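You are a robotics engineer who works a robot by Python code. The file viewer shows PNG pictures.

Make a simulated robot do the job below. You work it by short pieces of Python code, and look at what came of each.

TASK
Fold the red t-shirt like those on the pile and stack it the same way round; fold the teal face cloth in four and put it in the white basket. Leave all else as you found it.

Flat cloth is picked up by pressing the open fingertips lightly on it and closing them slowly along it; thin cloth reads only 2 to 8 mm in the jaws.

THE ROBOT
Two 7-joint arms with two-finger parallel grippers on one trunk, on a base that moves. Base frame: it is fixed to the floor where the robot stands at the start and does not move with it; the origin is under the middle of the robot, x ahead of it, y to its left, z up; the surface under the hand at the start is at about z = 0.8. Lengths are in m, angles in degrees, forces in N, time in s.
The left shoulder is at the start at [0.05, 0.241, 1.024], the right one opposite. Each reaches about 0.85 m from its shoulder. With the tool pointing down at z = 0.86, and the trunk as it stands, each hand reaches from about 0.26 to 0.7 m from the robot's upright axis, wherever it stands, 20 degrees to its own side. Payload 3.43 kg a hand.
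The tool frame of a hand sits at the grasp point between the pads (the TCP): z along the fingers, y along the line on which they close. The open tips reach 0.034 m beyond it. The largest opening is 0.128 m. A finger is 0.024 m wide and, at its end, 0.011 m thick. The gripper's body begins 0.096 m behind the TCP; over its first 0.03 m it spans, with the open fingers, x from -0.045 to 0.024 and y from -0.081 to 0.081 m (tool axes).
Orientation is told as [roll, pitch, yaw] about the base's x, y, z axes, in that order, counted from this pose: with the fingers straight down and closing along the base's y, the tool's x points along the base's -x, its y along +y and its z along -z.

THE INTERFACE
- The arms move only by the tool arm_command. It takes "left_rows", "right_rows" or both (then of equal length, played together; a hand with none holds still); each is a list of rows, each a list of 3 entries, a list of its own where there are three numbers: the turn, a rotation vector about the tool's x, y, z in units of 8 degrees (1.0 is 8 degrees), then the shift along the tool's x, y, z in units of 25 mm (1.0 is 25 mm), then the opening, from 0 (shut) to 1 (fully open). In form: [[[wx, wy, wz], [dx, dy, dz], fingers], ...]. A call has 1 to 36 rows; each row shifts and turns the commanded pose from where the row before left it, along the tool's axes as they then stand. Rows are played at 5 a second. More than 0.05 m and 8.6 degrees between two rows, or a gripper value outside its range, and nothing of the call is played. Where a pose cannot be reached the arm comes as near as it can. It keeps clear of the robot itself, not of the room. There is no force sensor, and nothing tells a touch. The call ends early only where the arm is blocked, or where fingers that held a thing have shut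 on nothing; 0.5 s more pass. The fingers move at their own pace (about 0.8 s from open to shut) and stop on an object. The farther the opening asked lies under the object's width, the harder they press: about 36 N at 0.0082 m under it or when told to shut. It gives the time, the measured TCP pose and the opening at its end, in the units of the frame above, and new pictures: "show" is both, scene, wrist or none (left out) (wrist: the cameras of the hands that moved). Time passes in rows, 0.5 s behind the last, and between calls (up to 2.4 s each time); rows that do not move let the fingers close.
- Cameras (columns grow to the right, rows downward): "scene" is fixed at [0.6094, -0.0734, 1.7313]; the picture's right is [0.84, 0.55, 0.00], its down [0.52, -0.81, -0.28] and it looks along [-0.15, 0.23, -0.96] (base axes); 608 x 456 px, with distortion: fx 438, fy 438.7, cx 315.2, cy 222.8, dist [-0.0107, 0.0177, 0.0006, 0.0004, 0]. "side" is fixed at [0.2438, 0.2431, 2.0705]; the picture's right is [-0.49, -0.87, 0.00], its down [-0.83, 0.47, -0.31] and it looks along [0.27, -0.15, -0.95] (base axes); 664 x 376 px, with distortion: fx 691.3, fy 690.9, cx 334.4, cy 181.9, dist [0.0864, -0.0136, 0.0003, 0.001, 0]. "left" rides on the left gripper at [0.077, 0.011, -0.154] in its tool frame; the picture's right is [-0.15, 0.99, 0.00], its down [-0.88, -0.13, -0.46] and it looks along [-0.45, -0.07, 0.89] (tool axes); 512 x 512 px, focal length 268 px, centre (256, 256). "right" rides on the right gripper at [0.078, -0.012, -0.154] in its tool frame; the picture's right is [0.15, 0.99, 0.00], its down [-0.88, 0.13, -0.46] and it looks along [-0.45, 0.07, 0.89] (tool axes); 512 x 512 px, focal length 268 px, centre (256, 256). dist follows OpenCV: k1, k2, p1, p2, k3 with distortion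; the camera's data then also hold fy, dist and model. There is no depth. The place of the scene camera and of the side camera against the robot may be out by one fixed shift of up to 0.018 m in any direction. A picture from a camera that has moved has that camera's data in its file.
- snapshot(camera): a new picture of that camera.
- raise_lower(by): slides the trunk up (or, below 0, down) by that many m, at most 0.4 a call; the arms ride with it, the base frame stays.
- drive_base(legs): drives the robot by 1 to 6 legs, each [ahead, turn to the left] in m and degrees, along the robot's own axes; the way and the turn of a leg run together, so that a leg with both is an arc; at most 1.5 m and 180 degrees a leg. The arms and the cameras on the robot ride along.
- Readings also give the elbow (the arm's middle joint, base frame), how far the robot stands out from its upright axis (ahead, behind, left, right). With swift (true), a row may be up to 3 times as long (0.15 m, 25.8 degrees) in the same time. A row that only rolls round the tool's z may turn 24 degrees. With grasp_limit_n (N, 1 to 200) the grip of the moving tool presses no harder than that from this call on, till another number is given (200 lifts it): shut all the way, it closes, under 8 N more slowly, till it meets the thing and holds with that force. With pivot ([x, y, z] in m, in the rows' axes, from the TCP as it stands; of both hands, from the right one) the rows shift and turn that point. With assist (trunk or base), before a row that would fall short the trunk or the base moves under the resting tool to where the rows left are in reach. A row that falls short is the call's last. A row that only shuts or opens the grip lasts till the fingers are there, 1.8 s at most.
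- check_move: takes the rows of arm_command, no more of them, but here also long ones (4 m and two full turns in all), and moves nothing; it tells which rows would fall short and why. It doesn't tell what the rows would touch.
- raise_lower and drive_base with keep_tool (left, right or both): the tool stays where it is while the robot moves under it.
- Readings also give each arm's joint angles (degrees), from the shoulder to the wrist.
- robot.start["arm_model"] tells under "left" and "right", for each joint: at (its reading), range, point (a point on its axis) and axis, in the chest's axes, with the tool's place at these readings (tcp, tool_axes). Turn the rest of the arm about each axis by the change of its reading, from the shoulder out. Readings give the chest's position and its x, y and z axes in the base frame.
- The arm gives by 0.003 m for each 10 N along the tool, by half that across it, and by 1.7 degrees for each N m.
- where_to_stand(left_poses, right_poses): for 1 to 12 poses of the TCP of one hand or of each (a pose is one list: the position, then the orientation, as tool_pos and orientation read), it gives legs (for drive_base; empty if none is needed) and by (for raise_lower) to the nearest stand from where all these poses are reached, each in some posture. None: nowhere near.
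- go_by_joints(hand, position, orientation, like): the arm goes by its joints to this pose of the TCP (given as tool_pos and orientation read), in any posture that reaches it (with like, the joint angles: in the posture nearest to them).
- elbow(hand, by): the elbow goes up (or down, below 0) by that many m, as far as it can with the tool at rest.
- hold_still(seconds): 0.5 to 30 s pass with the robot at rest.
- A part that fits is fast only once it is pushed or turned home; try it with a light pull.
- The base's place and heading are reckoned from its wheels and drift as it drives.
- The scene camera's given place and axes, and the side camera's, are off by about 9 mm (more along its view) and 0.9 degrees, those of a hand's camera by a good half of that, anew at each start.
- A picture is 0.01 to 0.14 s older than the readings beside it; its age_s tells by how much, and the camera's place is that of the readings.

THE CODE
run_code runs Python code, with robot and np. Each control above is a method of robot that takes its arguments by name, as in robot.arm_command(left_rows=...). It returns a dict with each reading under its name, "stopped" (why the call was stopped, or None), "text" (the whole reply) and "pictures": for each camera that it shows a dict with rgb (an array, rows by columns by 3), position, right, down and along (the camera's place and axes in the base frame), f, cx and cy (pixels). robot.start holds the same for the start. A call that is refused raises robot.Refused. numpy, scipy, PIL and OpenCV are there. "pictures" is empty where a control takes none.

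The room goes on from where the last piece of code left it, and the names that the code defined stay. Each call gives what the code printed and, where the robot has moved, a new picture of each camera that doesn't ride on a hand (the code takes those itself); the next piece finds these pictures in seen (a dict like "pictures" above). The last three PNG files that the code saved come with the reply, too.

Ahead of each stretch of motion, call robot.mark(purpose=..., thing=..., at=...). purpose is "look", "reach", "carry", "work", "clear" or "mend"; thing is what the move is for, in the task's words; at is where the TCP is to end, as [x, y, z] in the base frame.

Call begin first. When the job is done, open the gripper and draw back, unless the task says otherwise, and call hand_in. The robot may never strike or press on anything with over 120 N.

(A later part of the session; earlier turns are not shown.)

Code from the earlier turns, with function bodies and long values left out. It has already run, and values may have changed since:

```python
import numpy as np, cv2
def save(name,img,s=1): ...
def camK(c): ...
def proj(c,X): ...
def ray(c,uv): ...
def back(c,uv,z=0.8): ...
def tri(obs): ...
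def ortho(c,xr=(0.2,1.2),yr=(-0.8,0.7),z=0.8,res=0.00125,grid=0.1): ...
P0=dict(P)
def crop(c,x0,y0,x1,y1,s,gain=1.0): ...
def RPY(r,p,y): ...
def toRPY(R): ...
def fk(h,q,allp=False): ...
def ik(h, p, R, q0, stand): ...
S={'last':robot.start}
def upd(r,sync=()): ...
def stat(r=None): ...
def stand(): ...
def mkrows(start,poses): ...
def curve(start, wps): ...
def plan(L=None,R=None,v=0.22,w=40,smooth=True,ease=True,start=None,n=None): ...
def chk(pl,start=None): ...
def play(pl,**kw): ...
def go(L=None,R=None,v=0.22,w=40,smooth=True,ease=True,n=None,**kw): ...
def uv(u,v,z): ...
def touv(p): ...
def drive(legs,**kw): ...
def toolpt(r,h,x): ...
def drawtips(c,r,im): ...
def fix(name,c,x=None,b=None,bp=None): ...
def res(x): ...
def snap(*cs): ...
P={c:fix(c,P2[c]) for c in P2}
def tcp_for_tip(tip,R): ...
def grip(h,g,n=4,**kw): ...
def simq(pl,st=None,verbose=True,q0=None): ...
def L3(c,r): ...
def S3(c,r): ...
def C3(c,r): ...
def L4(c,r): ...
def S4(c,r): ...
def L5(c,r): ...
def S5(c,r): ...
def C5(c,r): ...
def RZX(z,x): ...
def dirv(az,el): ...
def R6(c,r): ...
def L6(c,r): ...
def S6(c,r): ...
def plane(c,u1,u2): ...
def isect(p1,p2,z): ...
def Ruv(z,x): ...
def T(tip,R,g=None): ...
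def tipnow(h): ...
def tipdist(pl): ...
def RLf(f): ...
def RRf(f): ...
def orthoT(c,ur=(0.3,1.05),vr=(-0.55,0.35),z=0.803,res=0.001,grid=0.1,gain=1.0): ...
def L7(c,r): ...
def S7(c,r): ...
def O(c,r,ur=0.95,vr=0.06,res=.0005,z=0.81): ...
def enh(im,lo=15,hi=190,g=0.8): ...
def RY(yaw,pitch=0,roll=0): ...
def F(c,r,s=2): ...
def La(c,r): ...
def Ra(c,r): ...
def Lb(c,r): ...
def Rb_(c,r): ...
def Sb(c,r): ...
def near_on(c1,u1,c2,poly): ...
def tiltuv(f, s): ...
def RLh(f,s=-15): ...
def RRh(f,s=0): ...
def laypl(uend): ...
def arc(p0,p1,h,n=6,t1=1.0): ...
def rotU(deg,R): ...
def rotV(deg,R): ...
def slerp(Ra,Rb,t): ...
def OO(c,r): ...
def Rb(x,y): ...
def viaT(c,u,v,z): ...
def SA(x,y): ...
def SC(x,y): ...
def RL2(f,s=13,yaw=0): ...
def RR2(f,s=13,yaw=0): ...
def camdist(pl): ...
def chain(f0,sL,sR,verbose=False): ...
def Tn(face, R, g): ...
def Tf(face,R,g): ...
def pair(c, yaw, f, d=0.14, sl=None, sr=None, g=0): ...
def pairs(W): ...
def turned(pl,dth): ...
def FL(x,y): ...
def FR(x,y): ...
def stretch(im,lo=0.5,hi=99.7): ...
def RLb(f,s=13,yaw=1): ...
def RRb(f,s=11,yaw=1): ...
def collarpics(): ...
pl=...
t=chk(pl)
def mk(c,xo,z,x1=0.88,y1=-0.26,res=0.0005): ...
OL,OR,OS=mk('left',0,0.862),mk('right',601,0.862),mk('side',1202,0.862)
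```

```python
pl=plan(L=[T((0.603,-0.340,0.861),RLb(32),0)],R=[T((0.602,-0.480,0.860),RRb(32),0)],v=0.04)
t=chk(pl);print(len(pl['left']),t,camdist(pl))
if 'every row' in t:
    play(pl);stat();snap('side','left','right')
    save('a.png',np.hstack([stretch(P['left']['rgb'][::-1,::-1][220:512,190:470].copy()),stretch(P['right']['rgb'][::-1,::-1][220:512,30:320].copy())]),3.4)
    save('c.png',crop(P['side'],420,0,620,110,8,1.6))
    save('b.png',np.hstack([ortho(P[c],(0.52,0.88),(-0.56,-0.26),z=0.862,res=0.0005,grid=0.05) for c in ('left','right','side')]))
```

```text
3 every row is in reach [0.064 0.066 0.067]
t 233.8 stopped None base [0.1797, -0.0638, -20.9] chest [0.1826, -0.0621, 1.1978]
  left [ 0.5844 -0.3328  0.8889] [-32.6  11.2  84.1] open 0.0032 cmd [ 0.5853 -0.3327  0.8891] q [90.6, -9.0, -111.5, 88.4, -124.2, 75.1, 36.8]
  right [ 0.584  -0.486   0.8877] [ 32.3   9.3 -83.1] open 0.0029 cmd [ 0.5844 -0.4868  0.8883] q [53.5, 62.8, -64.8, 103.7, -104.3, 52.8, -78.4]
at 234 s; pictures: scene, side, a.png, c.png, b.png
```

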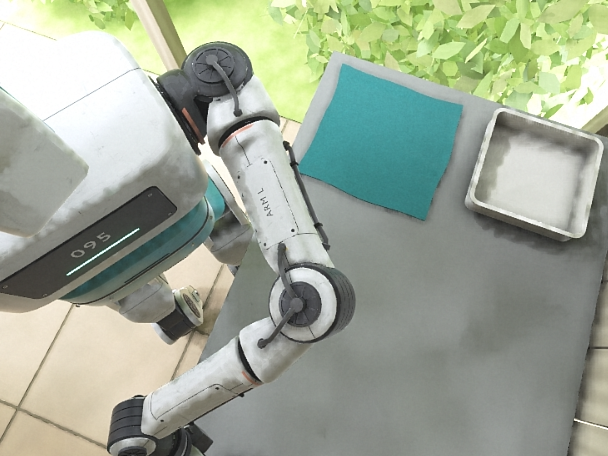

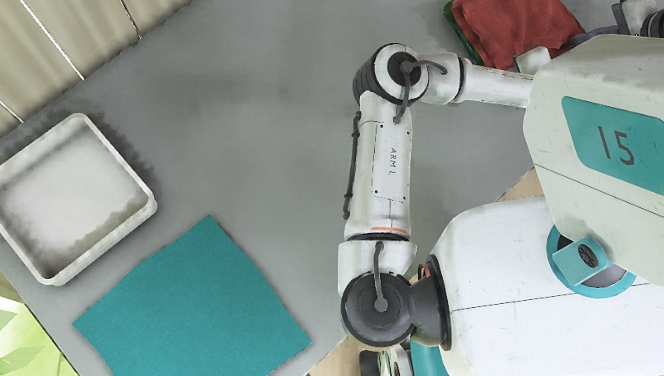

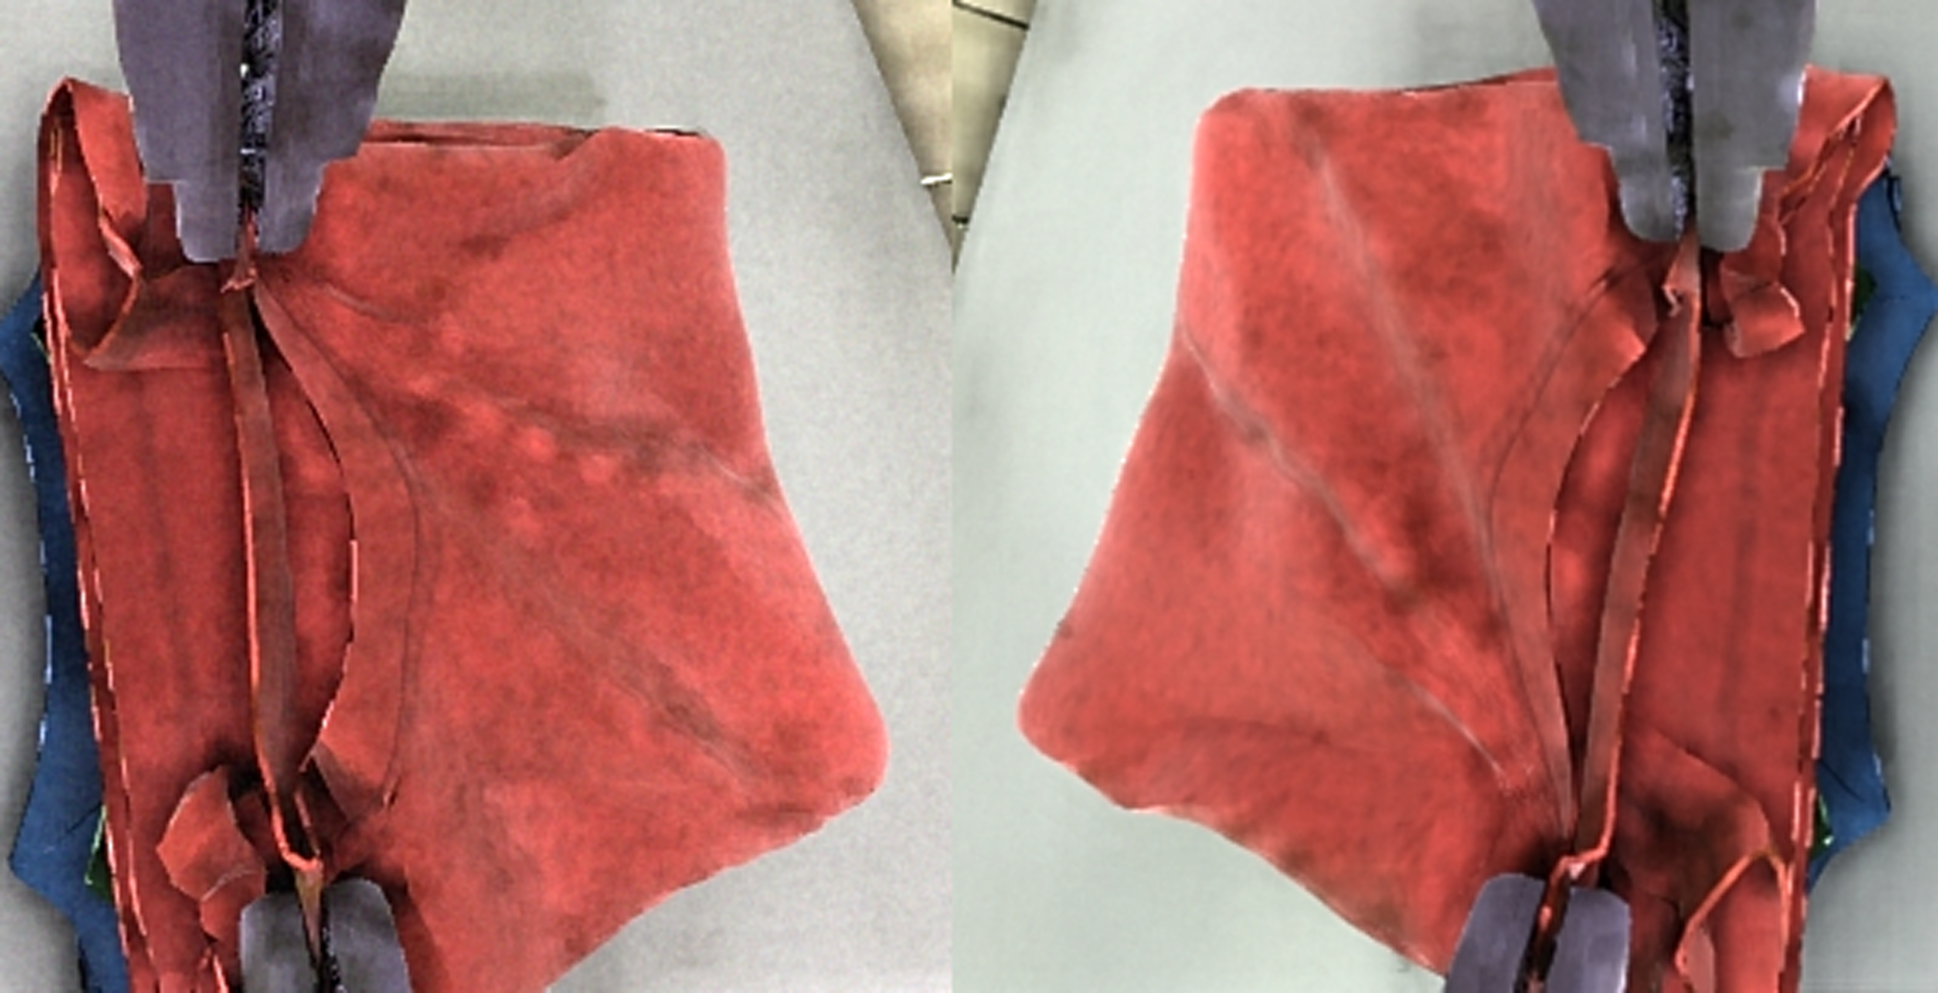

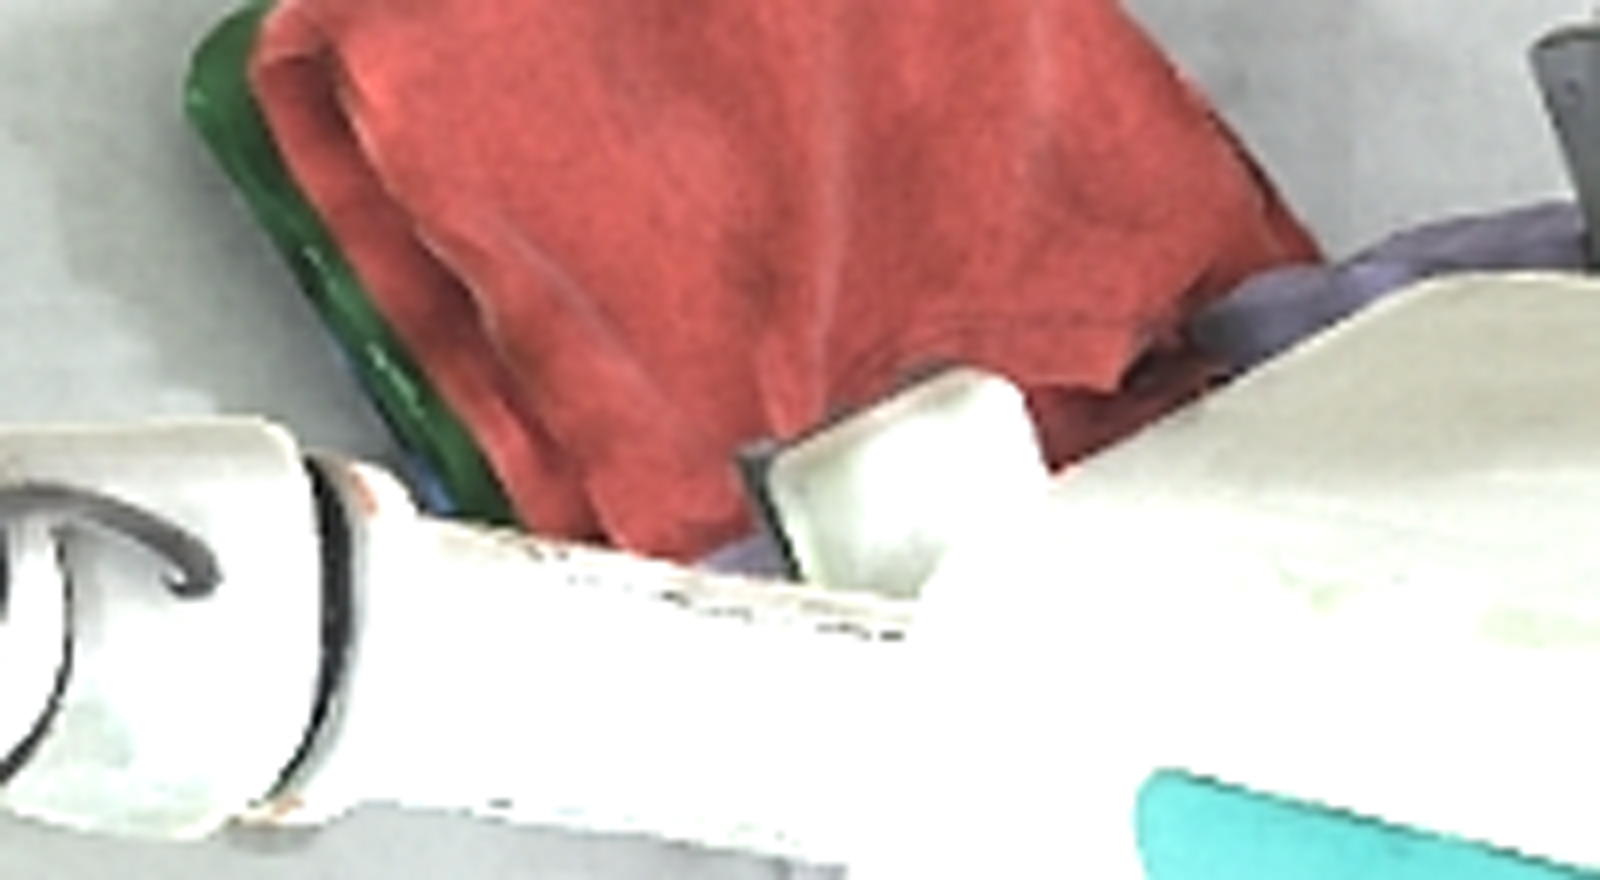

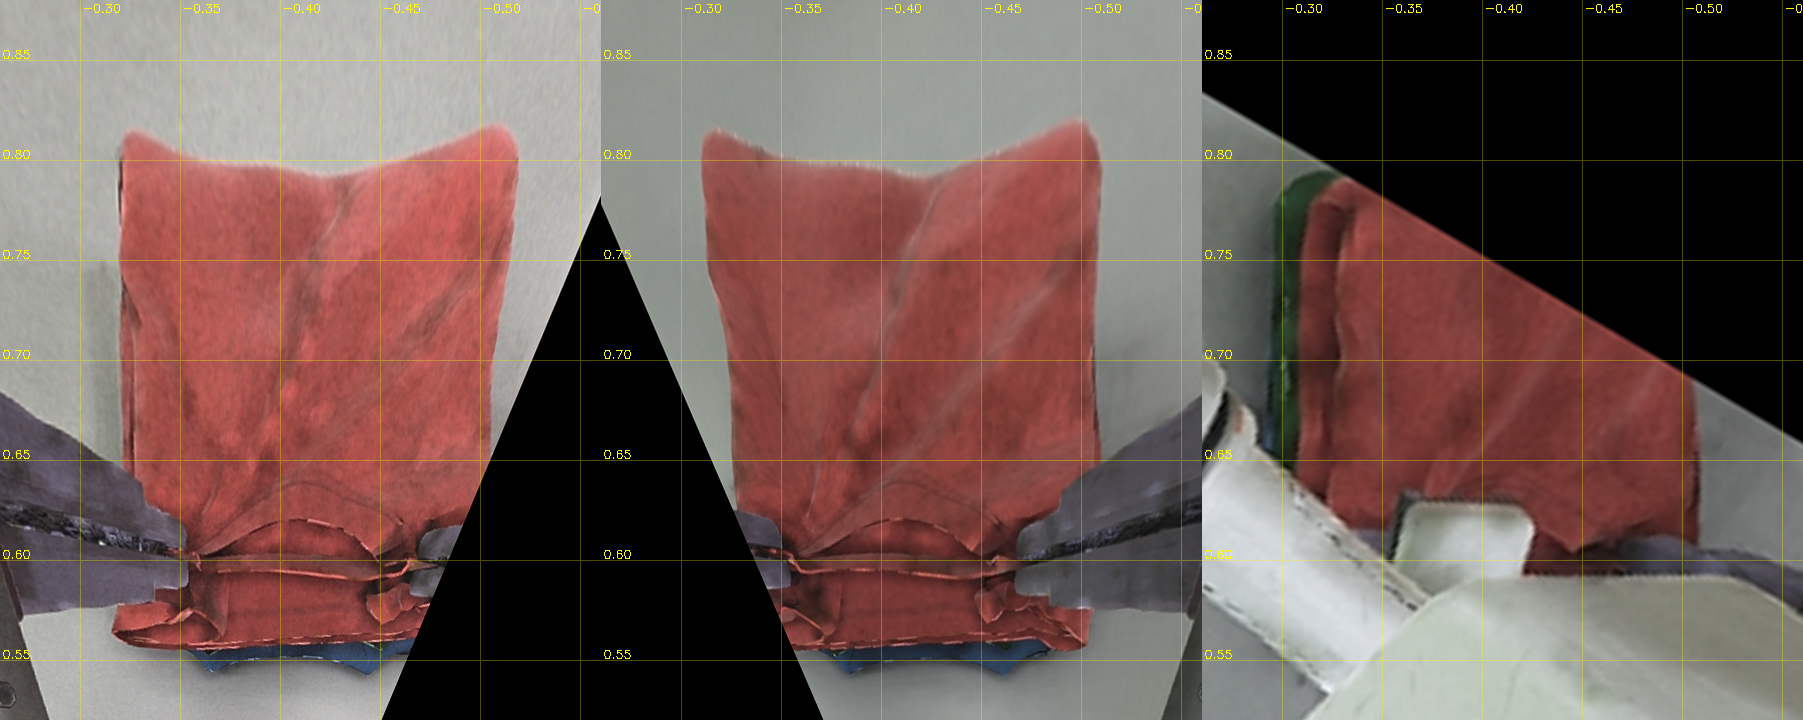

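```python
robot.mark(purpose='clear',thing='red t-shirt on the pile',at=[0.57,-0.41,0.98])
def both(xl,z,f,g,yl=-0.340,yr=-0.480): return (T((xl,yl,z+0.001),RLb(f),g),T((xl,yr,z),RRb(f),g))
W=[both(0.602,0.860,30,0.14),both(0.595,0.860,27,0.14),both(0.552,0.859,20,0.14),both(0.545,0.885,17,0.14),both(0.585,0.95,12,0.1,-0.335,-0.485)]
pl=plan(**pairs(W),v=[0.004,0.03,0.06,0.1,0.15],smooth=False)
t=chk(pl);print(len(pl['left']),t,camdist(pl));simq(pl)
def pilepics(z=0.86):
    snap('side','left','right')
    save('c.png',np.hstack([P['left']['rgb'][::-1,::-1],P['right']['rgb'][::-1,::-1]]),1.8)
    save('b.png',np.hstack([ortho(P[c],(0.52,0.88),(-0.56,-0.26),z=z,res=0.0005,grid=0.05) for c in ('left','right','side')]))
if 'every row' in t:
    play(pl);stat();pilepics()
```

```text
11 every row is in reach [0.067 0.067 0.067 0.067 0.067 0.067 0.067 0.067 0.071 0.075 0.077]
left end q [  96.    1.  -94.   87. -100.   78.   18.] worst mm 0.0
right end q [ 73.  52. -64.  92. -92.  88. -76.] worst mm 0.0
t 236.8 stopped None base [0.1797, -0.0638, -20.9] chest [0.1828, -0.0621, 1.1972]
  left [ 0.5774 -0.3272  0.9834] [-12.5  12.8  88.2] open 0.0122 cmd [ 0.578  -0.3275  0.9834] q [95.5, 0.2, -94.1, 86.8, -100.0, 77.7, 18.9]
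  right [ 0.5783 -0.4906  0.9825] [ 12.   10.9 -86.8] open 0.0122 cmd [ 0.5782 -0.4916  0.9826] q [73.6, 52.7, -64.7, 92.1, -91.7, 88.2, -76.1]
at 237 s; pictures: scene, side, c.png, b.png
```

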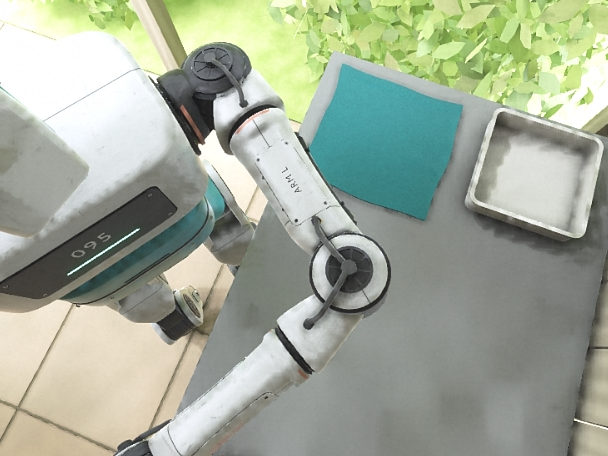

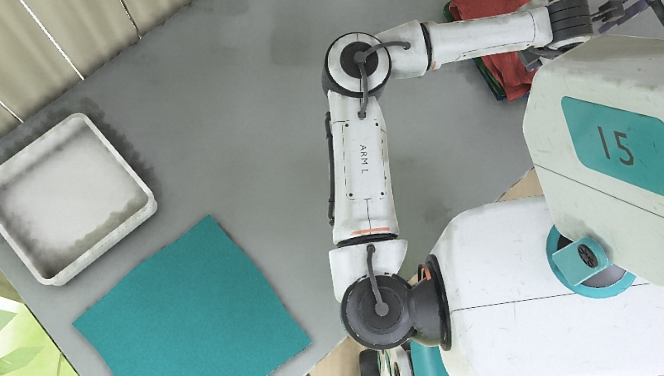

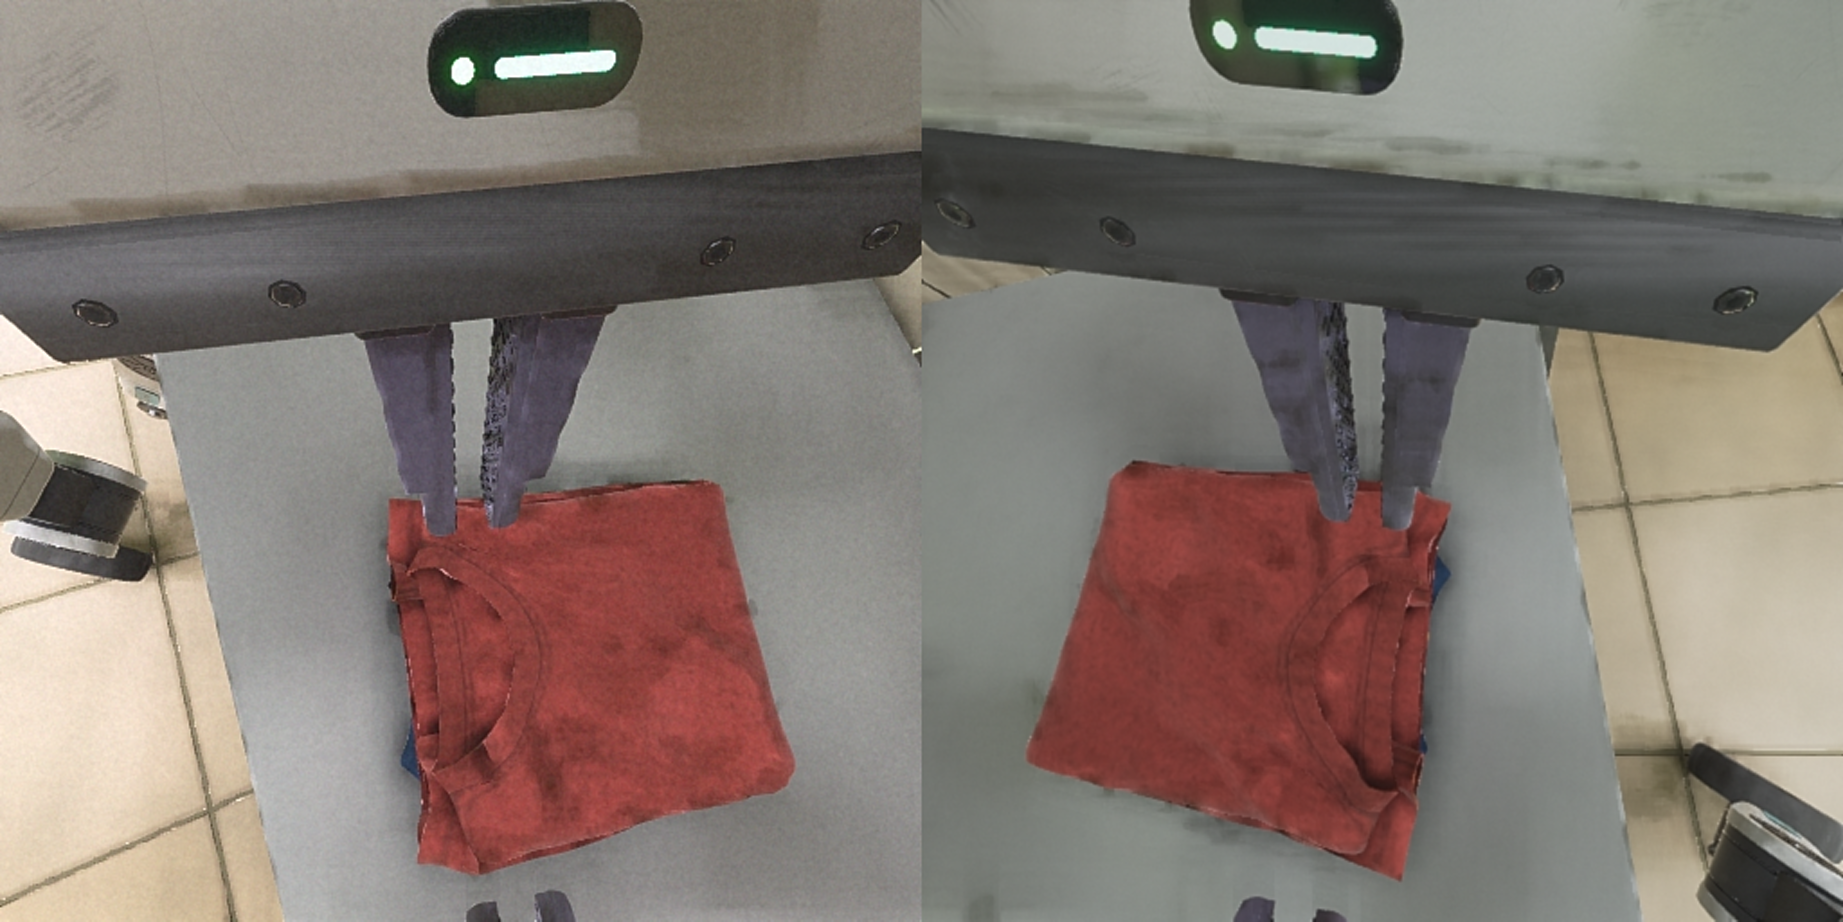

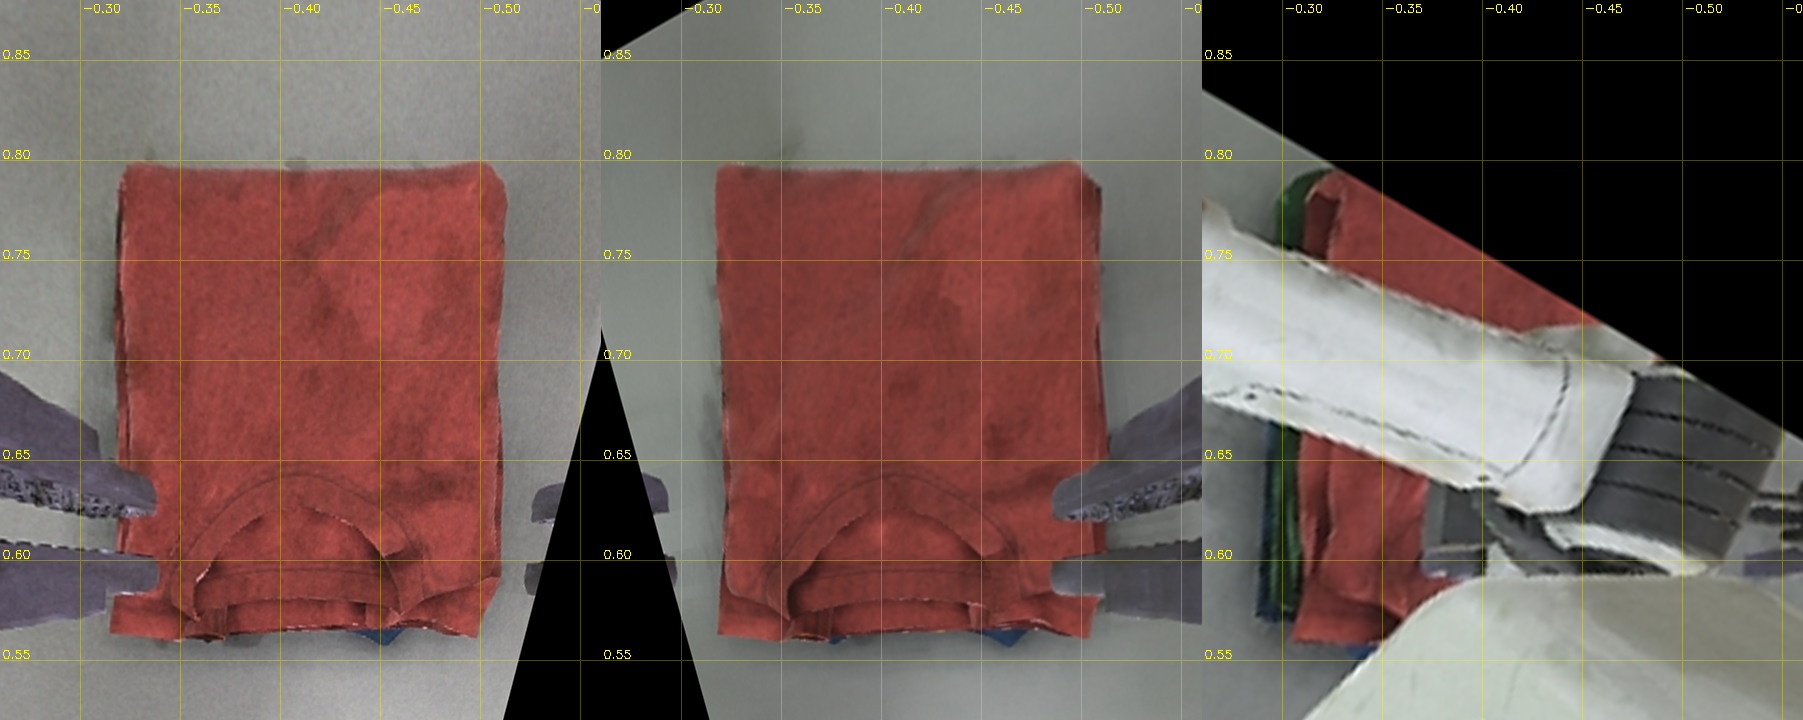

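```python
OL,OR=mk('left',0,0.86),mk('right',601,0.86)
for k,(a,b) in {'far left':((130,166),(722,166)),'far right':((490,166),(1077,163)),'neck seam':((298,476),(895,476)),'collar L':((196,615),(789,617)),'collar R':((399,624),(1001,624)),'hem L':((110,633),(719,635)),'hem R':((477,637),(1088,637)),'blue R':((387,644),(1012,645))}.items():
    X,e=tri([(P['left'],OL(*a)),(P['right'],OR(*b))]);print(k,np.round(X,4),np.round(e,4))
save('a.png',np.hstack([stretch(P['left']['rgb'][::-1,::-1][240:500,200:460].copy()),stretch(P['right']['rgb'][::-1,::-1][240:500,45:305].copy())]),3.6)
save('b.png',crop(P['side'],420,0,560,110,10,1.6))
save('c.png',np.hstack([orthoT(P['scene'],(0.33,1.1),(0.05,0.55),z=0.803,res=0.0007,grid=0.05),orthoT(P['side'],(0.33,1.1),(0.05,0.55),z=0.803,res=0.0007,grid=0.05,gain=1.2)]))
```

```text
far left [ 0.7826 -0.3273  0.875 ] [0.0001 0.0001]
far right [ 0.7749 -0.4935  0.8837] [0.0003 0.0003]
neck seam [ 0.6392 -0.408   0.867 ] [0. 0.]
collar L [ 0.57   -0.3585  0.8734] [0.0005 0.0005]
collar R [ 0.5682 -0.4601  0.8583] [0. 0.]
hem L [ 0.5647 -0.3124  0.8459] [0.0005 0.0005]
hem R [ 0.5636 -0.5074  0.8411] [0.0001 0.0001]
blue R [ 0.5628 -0.4689  0.81  ] [0.0002 0.0002]
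at 237 s; pictures: a.png, b.png, c.png
```

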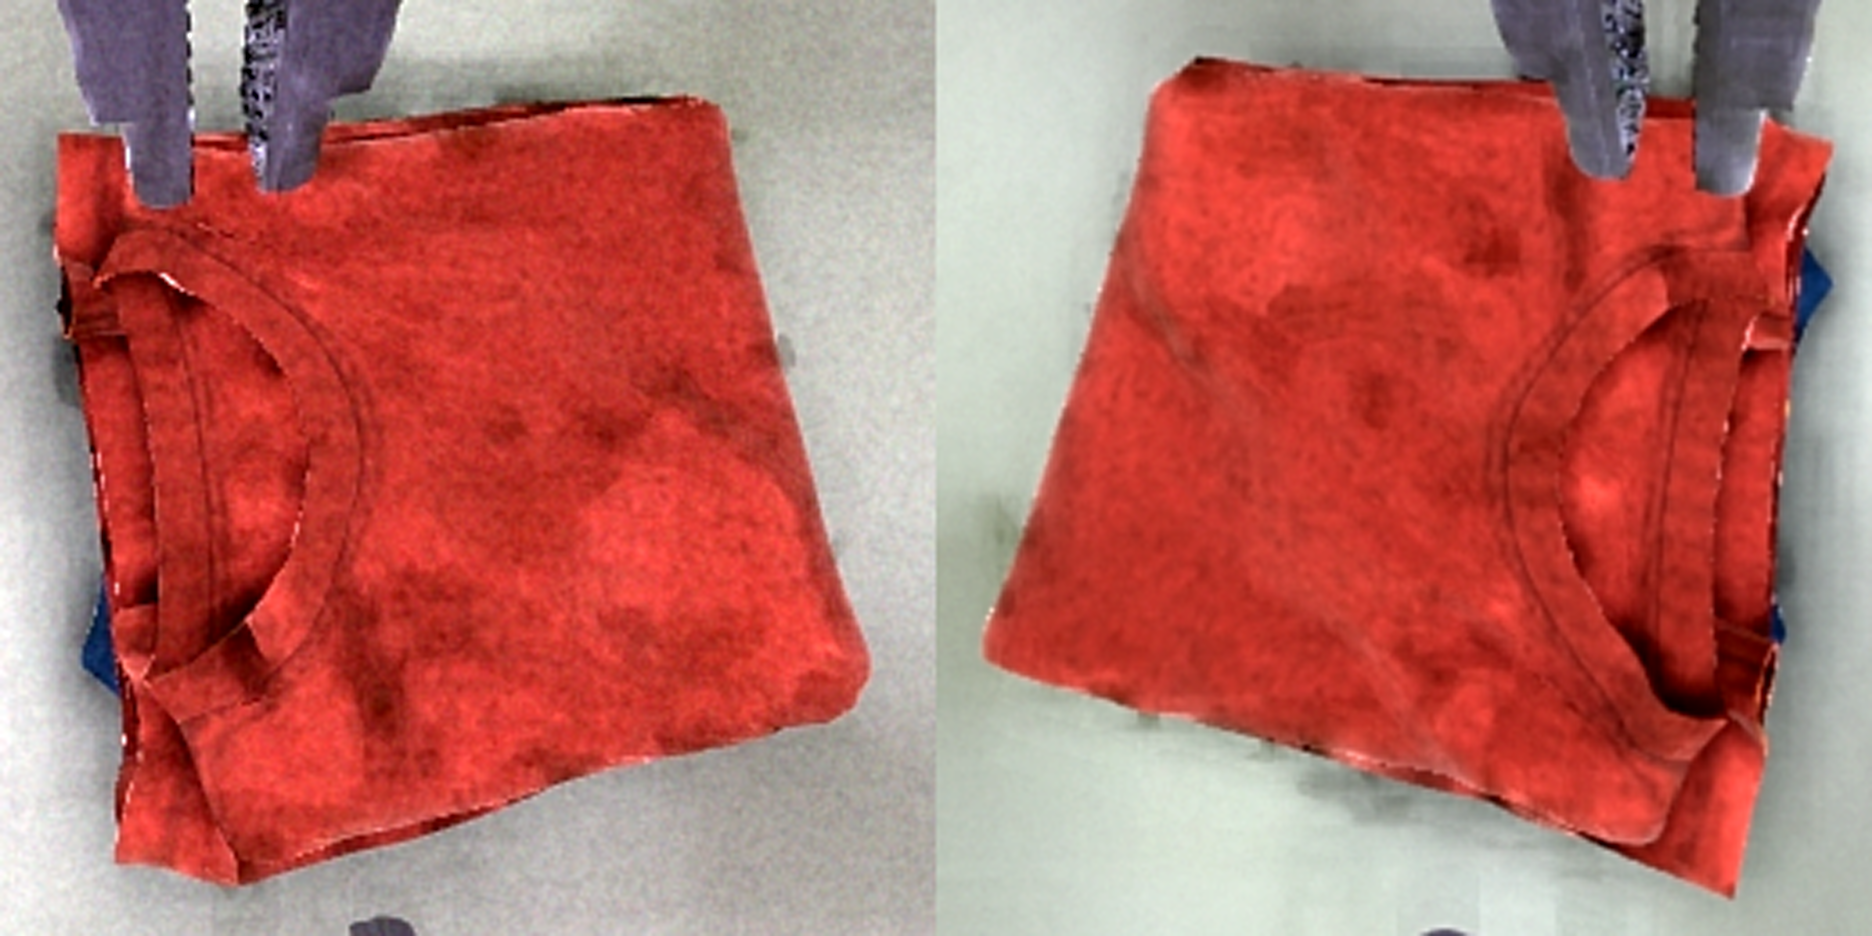

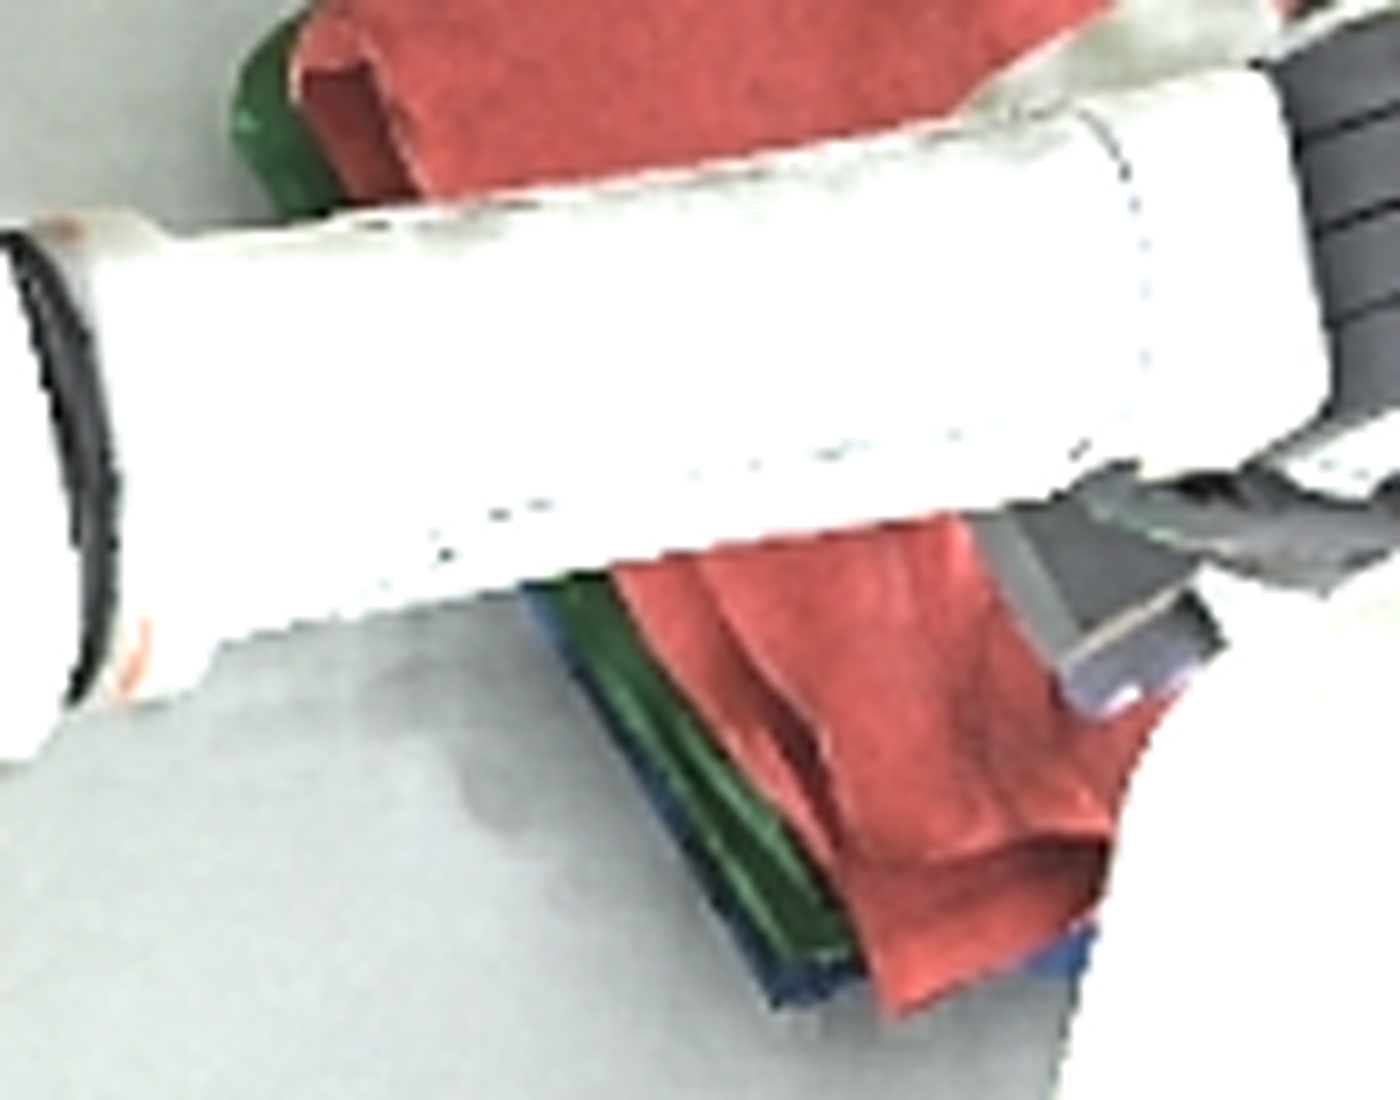

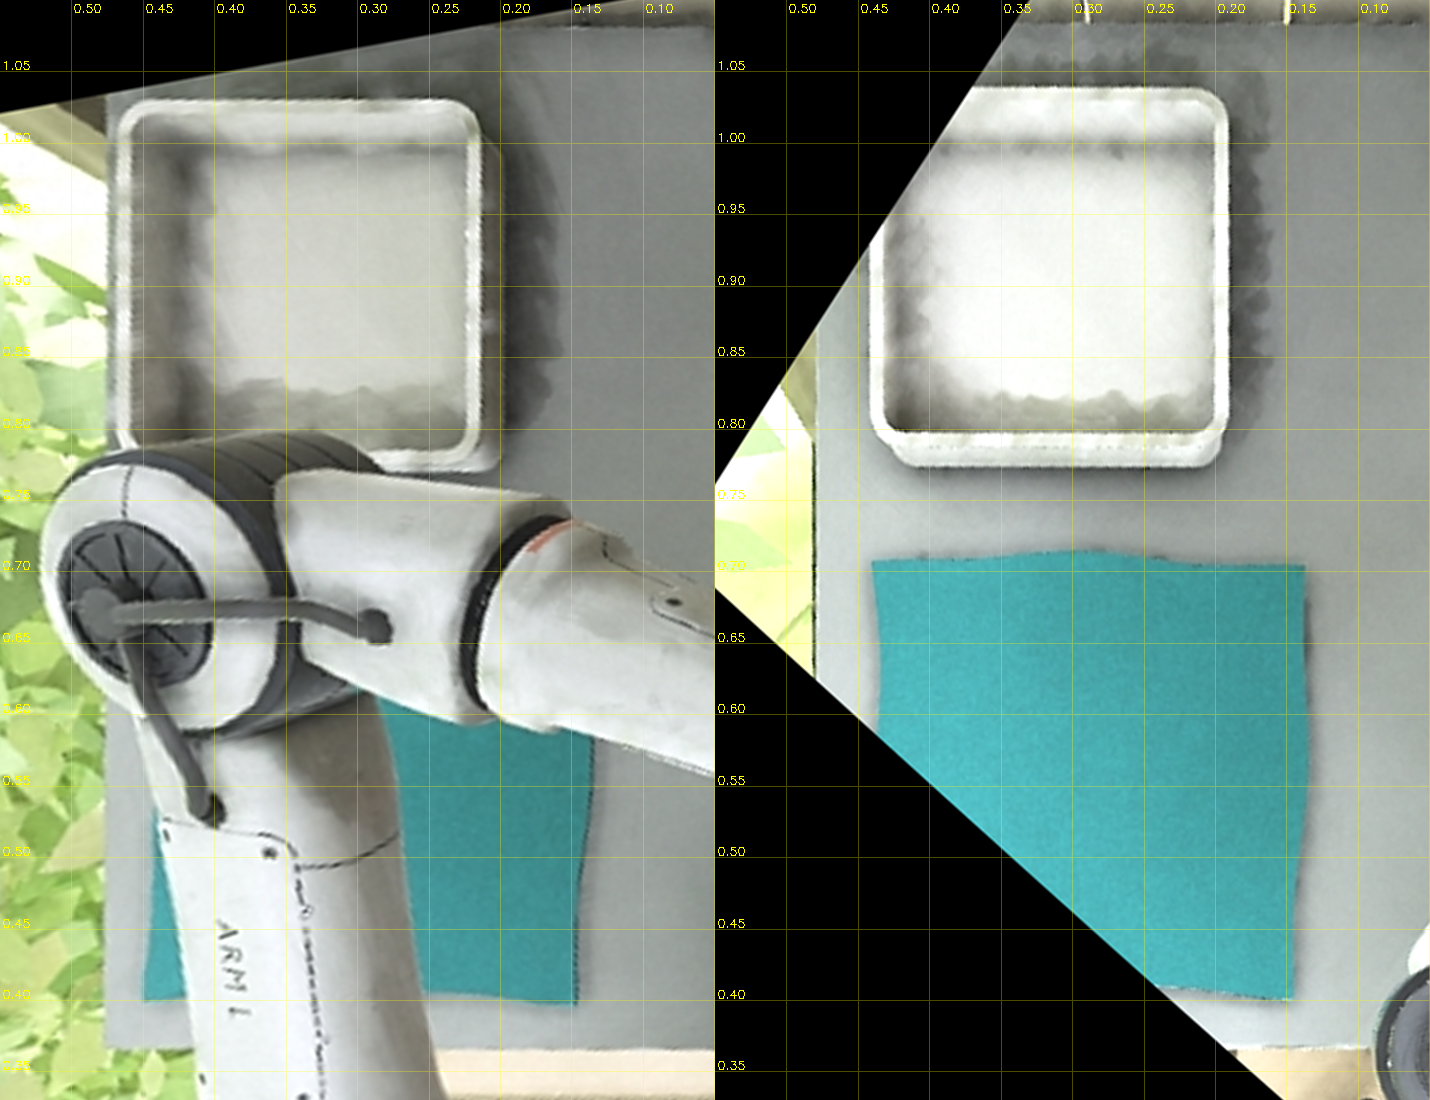

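```python
sp=robot.start['pictures'];print(list(sp.keys()), robot.start.get('stands out'))
snap('scene')
save('a.png',np.hstack([sp[k]['rgb'][::-1,::-1] for k in ('left','right') if k in sp]),1.8) if 'left' in sp else None
save('b.png',np.hstack([orthoT(P['scene'],(-0.4,0.7),(-0.5,1.1),z=0.05,res=0.002,grid=0.1),orthoT(fix('scene',sp['scene']) if False else sp['scene'],(-0.4,0.7),(-0.5,1.1),z=0.05,res=0.002,grid=0.1)]))
save('c.png',np.hstack([sp['scene']['rgb'],P['scene']['rgb']]),1.6)
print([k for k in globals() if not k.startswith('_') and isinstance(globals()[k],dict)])
```

```text
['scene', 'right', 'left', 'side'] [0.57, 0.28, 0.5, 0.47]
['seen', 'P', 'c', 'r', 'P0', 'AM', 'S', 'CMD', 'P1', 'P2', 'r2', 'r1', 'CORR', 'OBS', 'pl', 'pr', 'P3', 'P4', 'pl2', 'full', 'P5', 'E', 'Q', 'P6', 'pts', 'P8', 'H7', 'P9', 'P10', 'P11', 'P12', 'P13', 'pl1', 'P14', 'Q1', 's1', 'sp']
at 237 s; pictures: a.png, b.png, c.png
```

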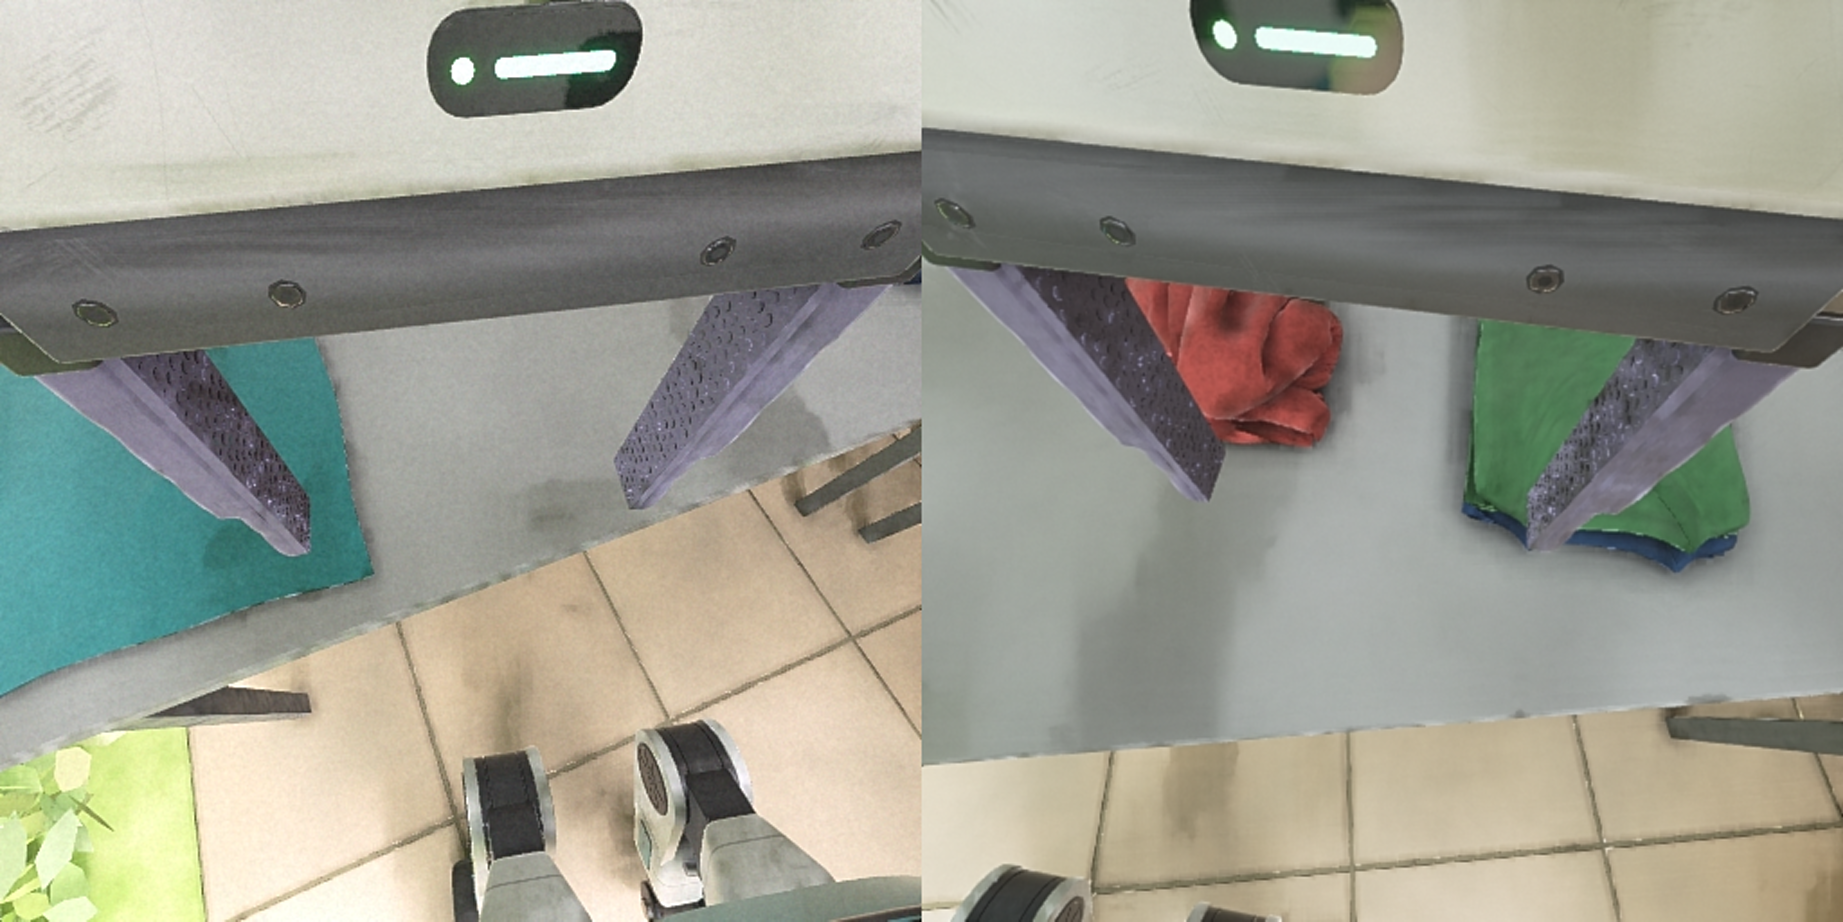

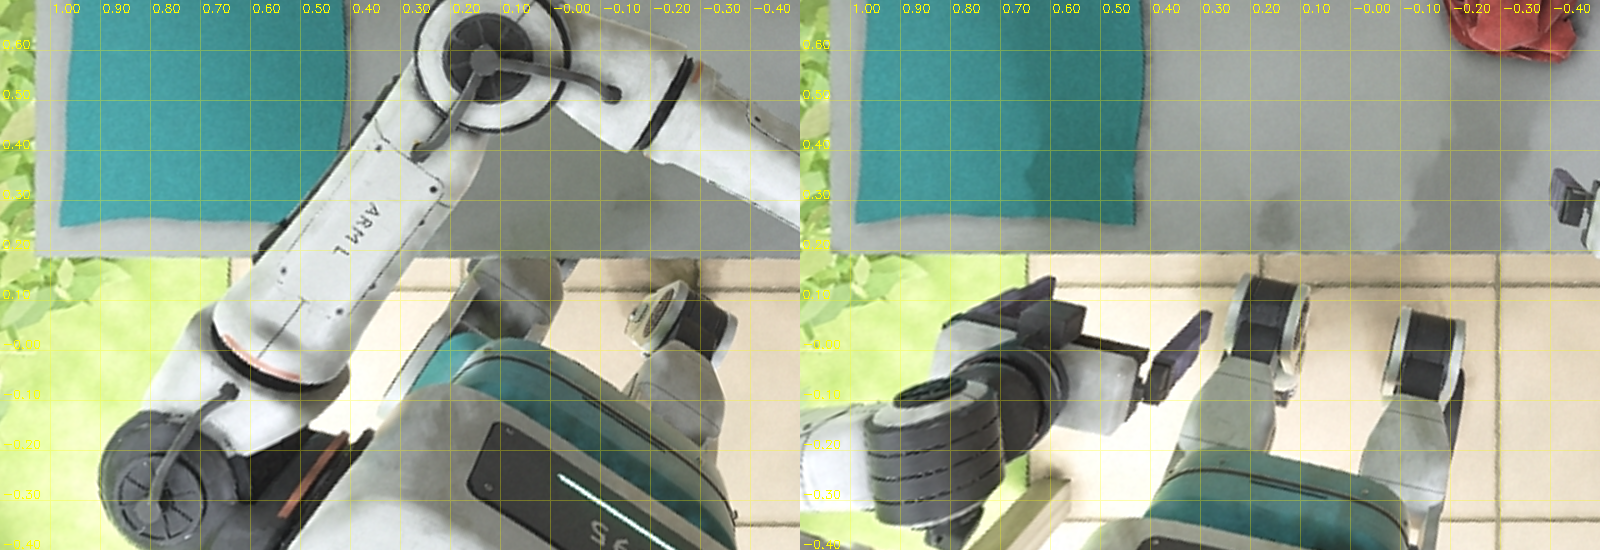

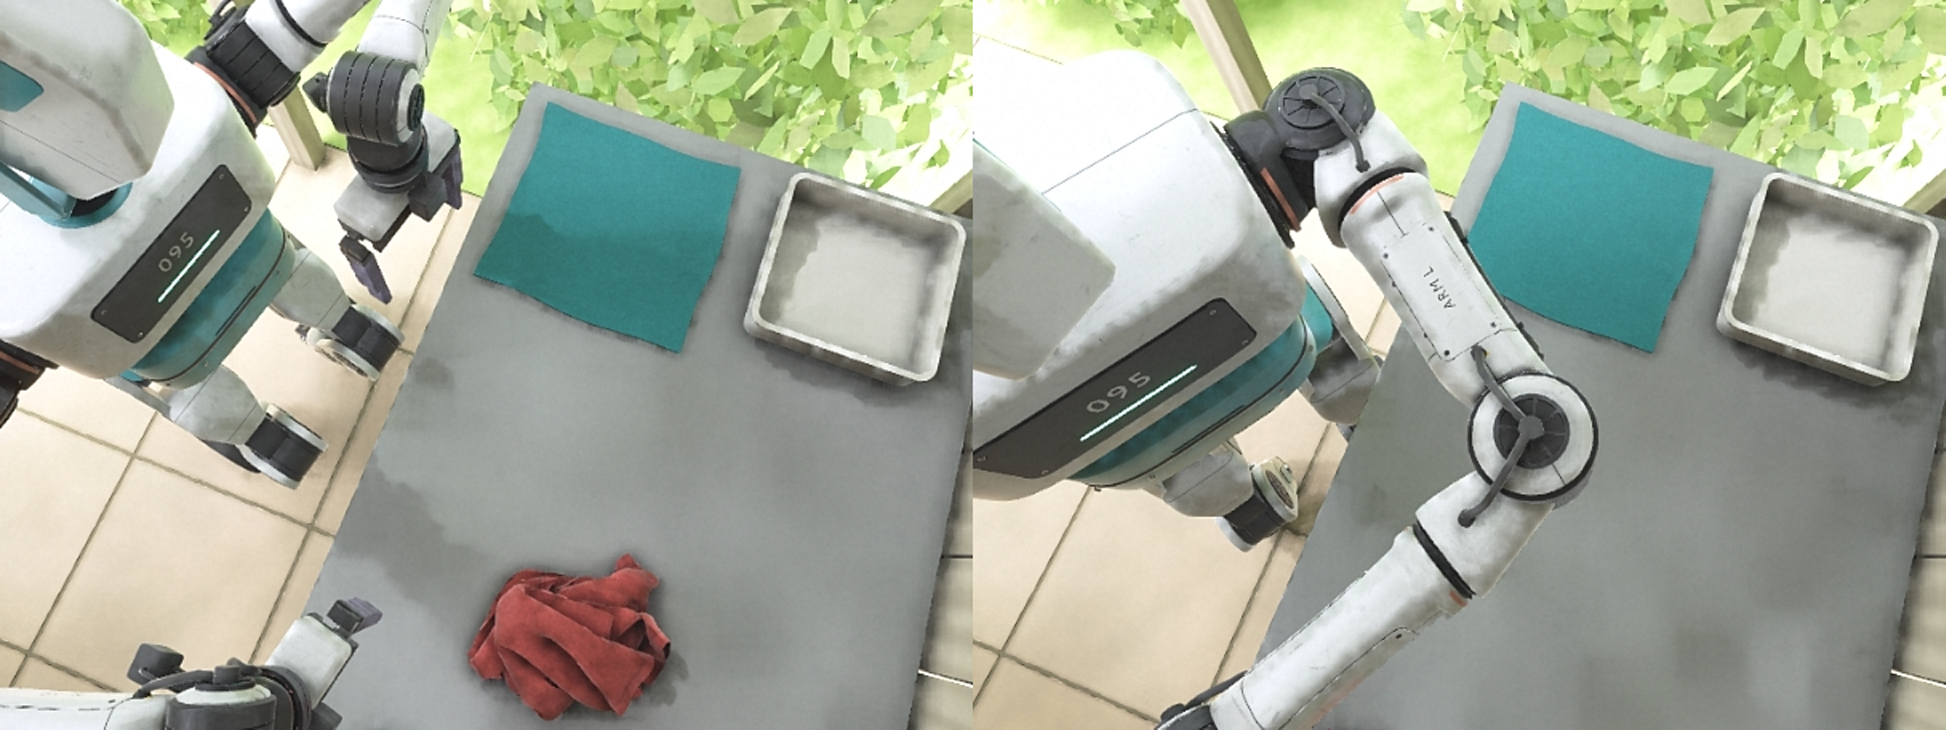

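```python
c=P0['left'] if 'left' in P0 else sp['left']
for n,(x,y) in {'leg foot near':(312,712),'leg foot far':(307,693),'lawn edge':(190,740)}.items():
    print(n,np.round(touv(back(c,FL(x,y),0.0)),3))
for n,(x,y) in {'R leg foot':(800,510),'side table foot':(865,538)}.items():
    print(n,np.round(touv(back(c,FL(x,y),0.0)),3))
cs=P0['scene']
for n,(x,y) in {'post foot a':(308,170),'post foot b':(324,157)}.items():
    print(n,np.round(touv(back(cs,(x/1.6,y/1.6),0.0)),3))
# knees
X,e=tri([(c,FL(500,775)),(cs,(368/1.6,332/1.6))]);print('L knee',np.round(X,3),e)
X,e=tri([(c,FL(692,745)),(cs,(293/1.6,447/1.6))]);print('R knee',np.round(X,3),e)
print('L wheel front',np.round(back(c,FL(462,862),0.1),3),'R wheel',np.round(back(cs,(245/1.6,468/1.6),0.1),3))
print(S['last']['stands out'])
save('a.png',np.hstack([crop(P['left'],400,0,512,330,4)[::-1,::-1],crop(P['right'],0,0,112,330,4)[::-1,::-1]]))
```

```text
leg foot near [0.389 0.417 0.   ]
leg foot far [0.429 0.419 0.   ]
lawn edge [0.427 0.668 0.   ]
R leg foot [ 0.404 -0.861  0.   ]
side table foot [ 0.286 -0.966  0.   ]
post foot a [-0.303  0.576  0.   ]
post foot b [-0.279  0.629  0.   ]
L knee [0.175 0.134 0.479] [0.005196084052583455, 0.005196084052583388]
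R knee [ 0.169 -0.121  0.43 ] [0.00046921968138568176, 0.0004692196813856945]
L wheel front [0.018 0.206 0.1  ] R wheel [-0.005 -0.232  0.1  ]
[0.58, 0.28, 0.29, 0.55]
at 237 s; pictures: a.png
```

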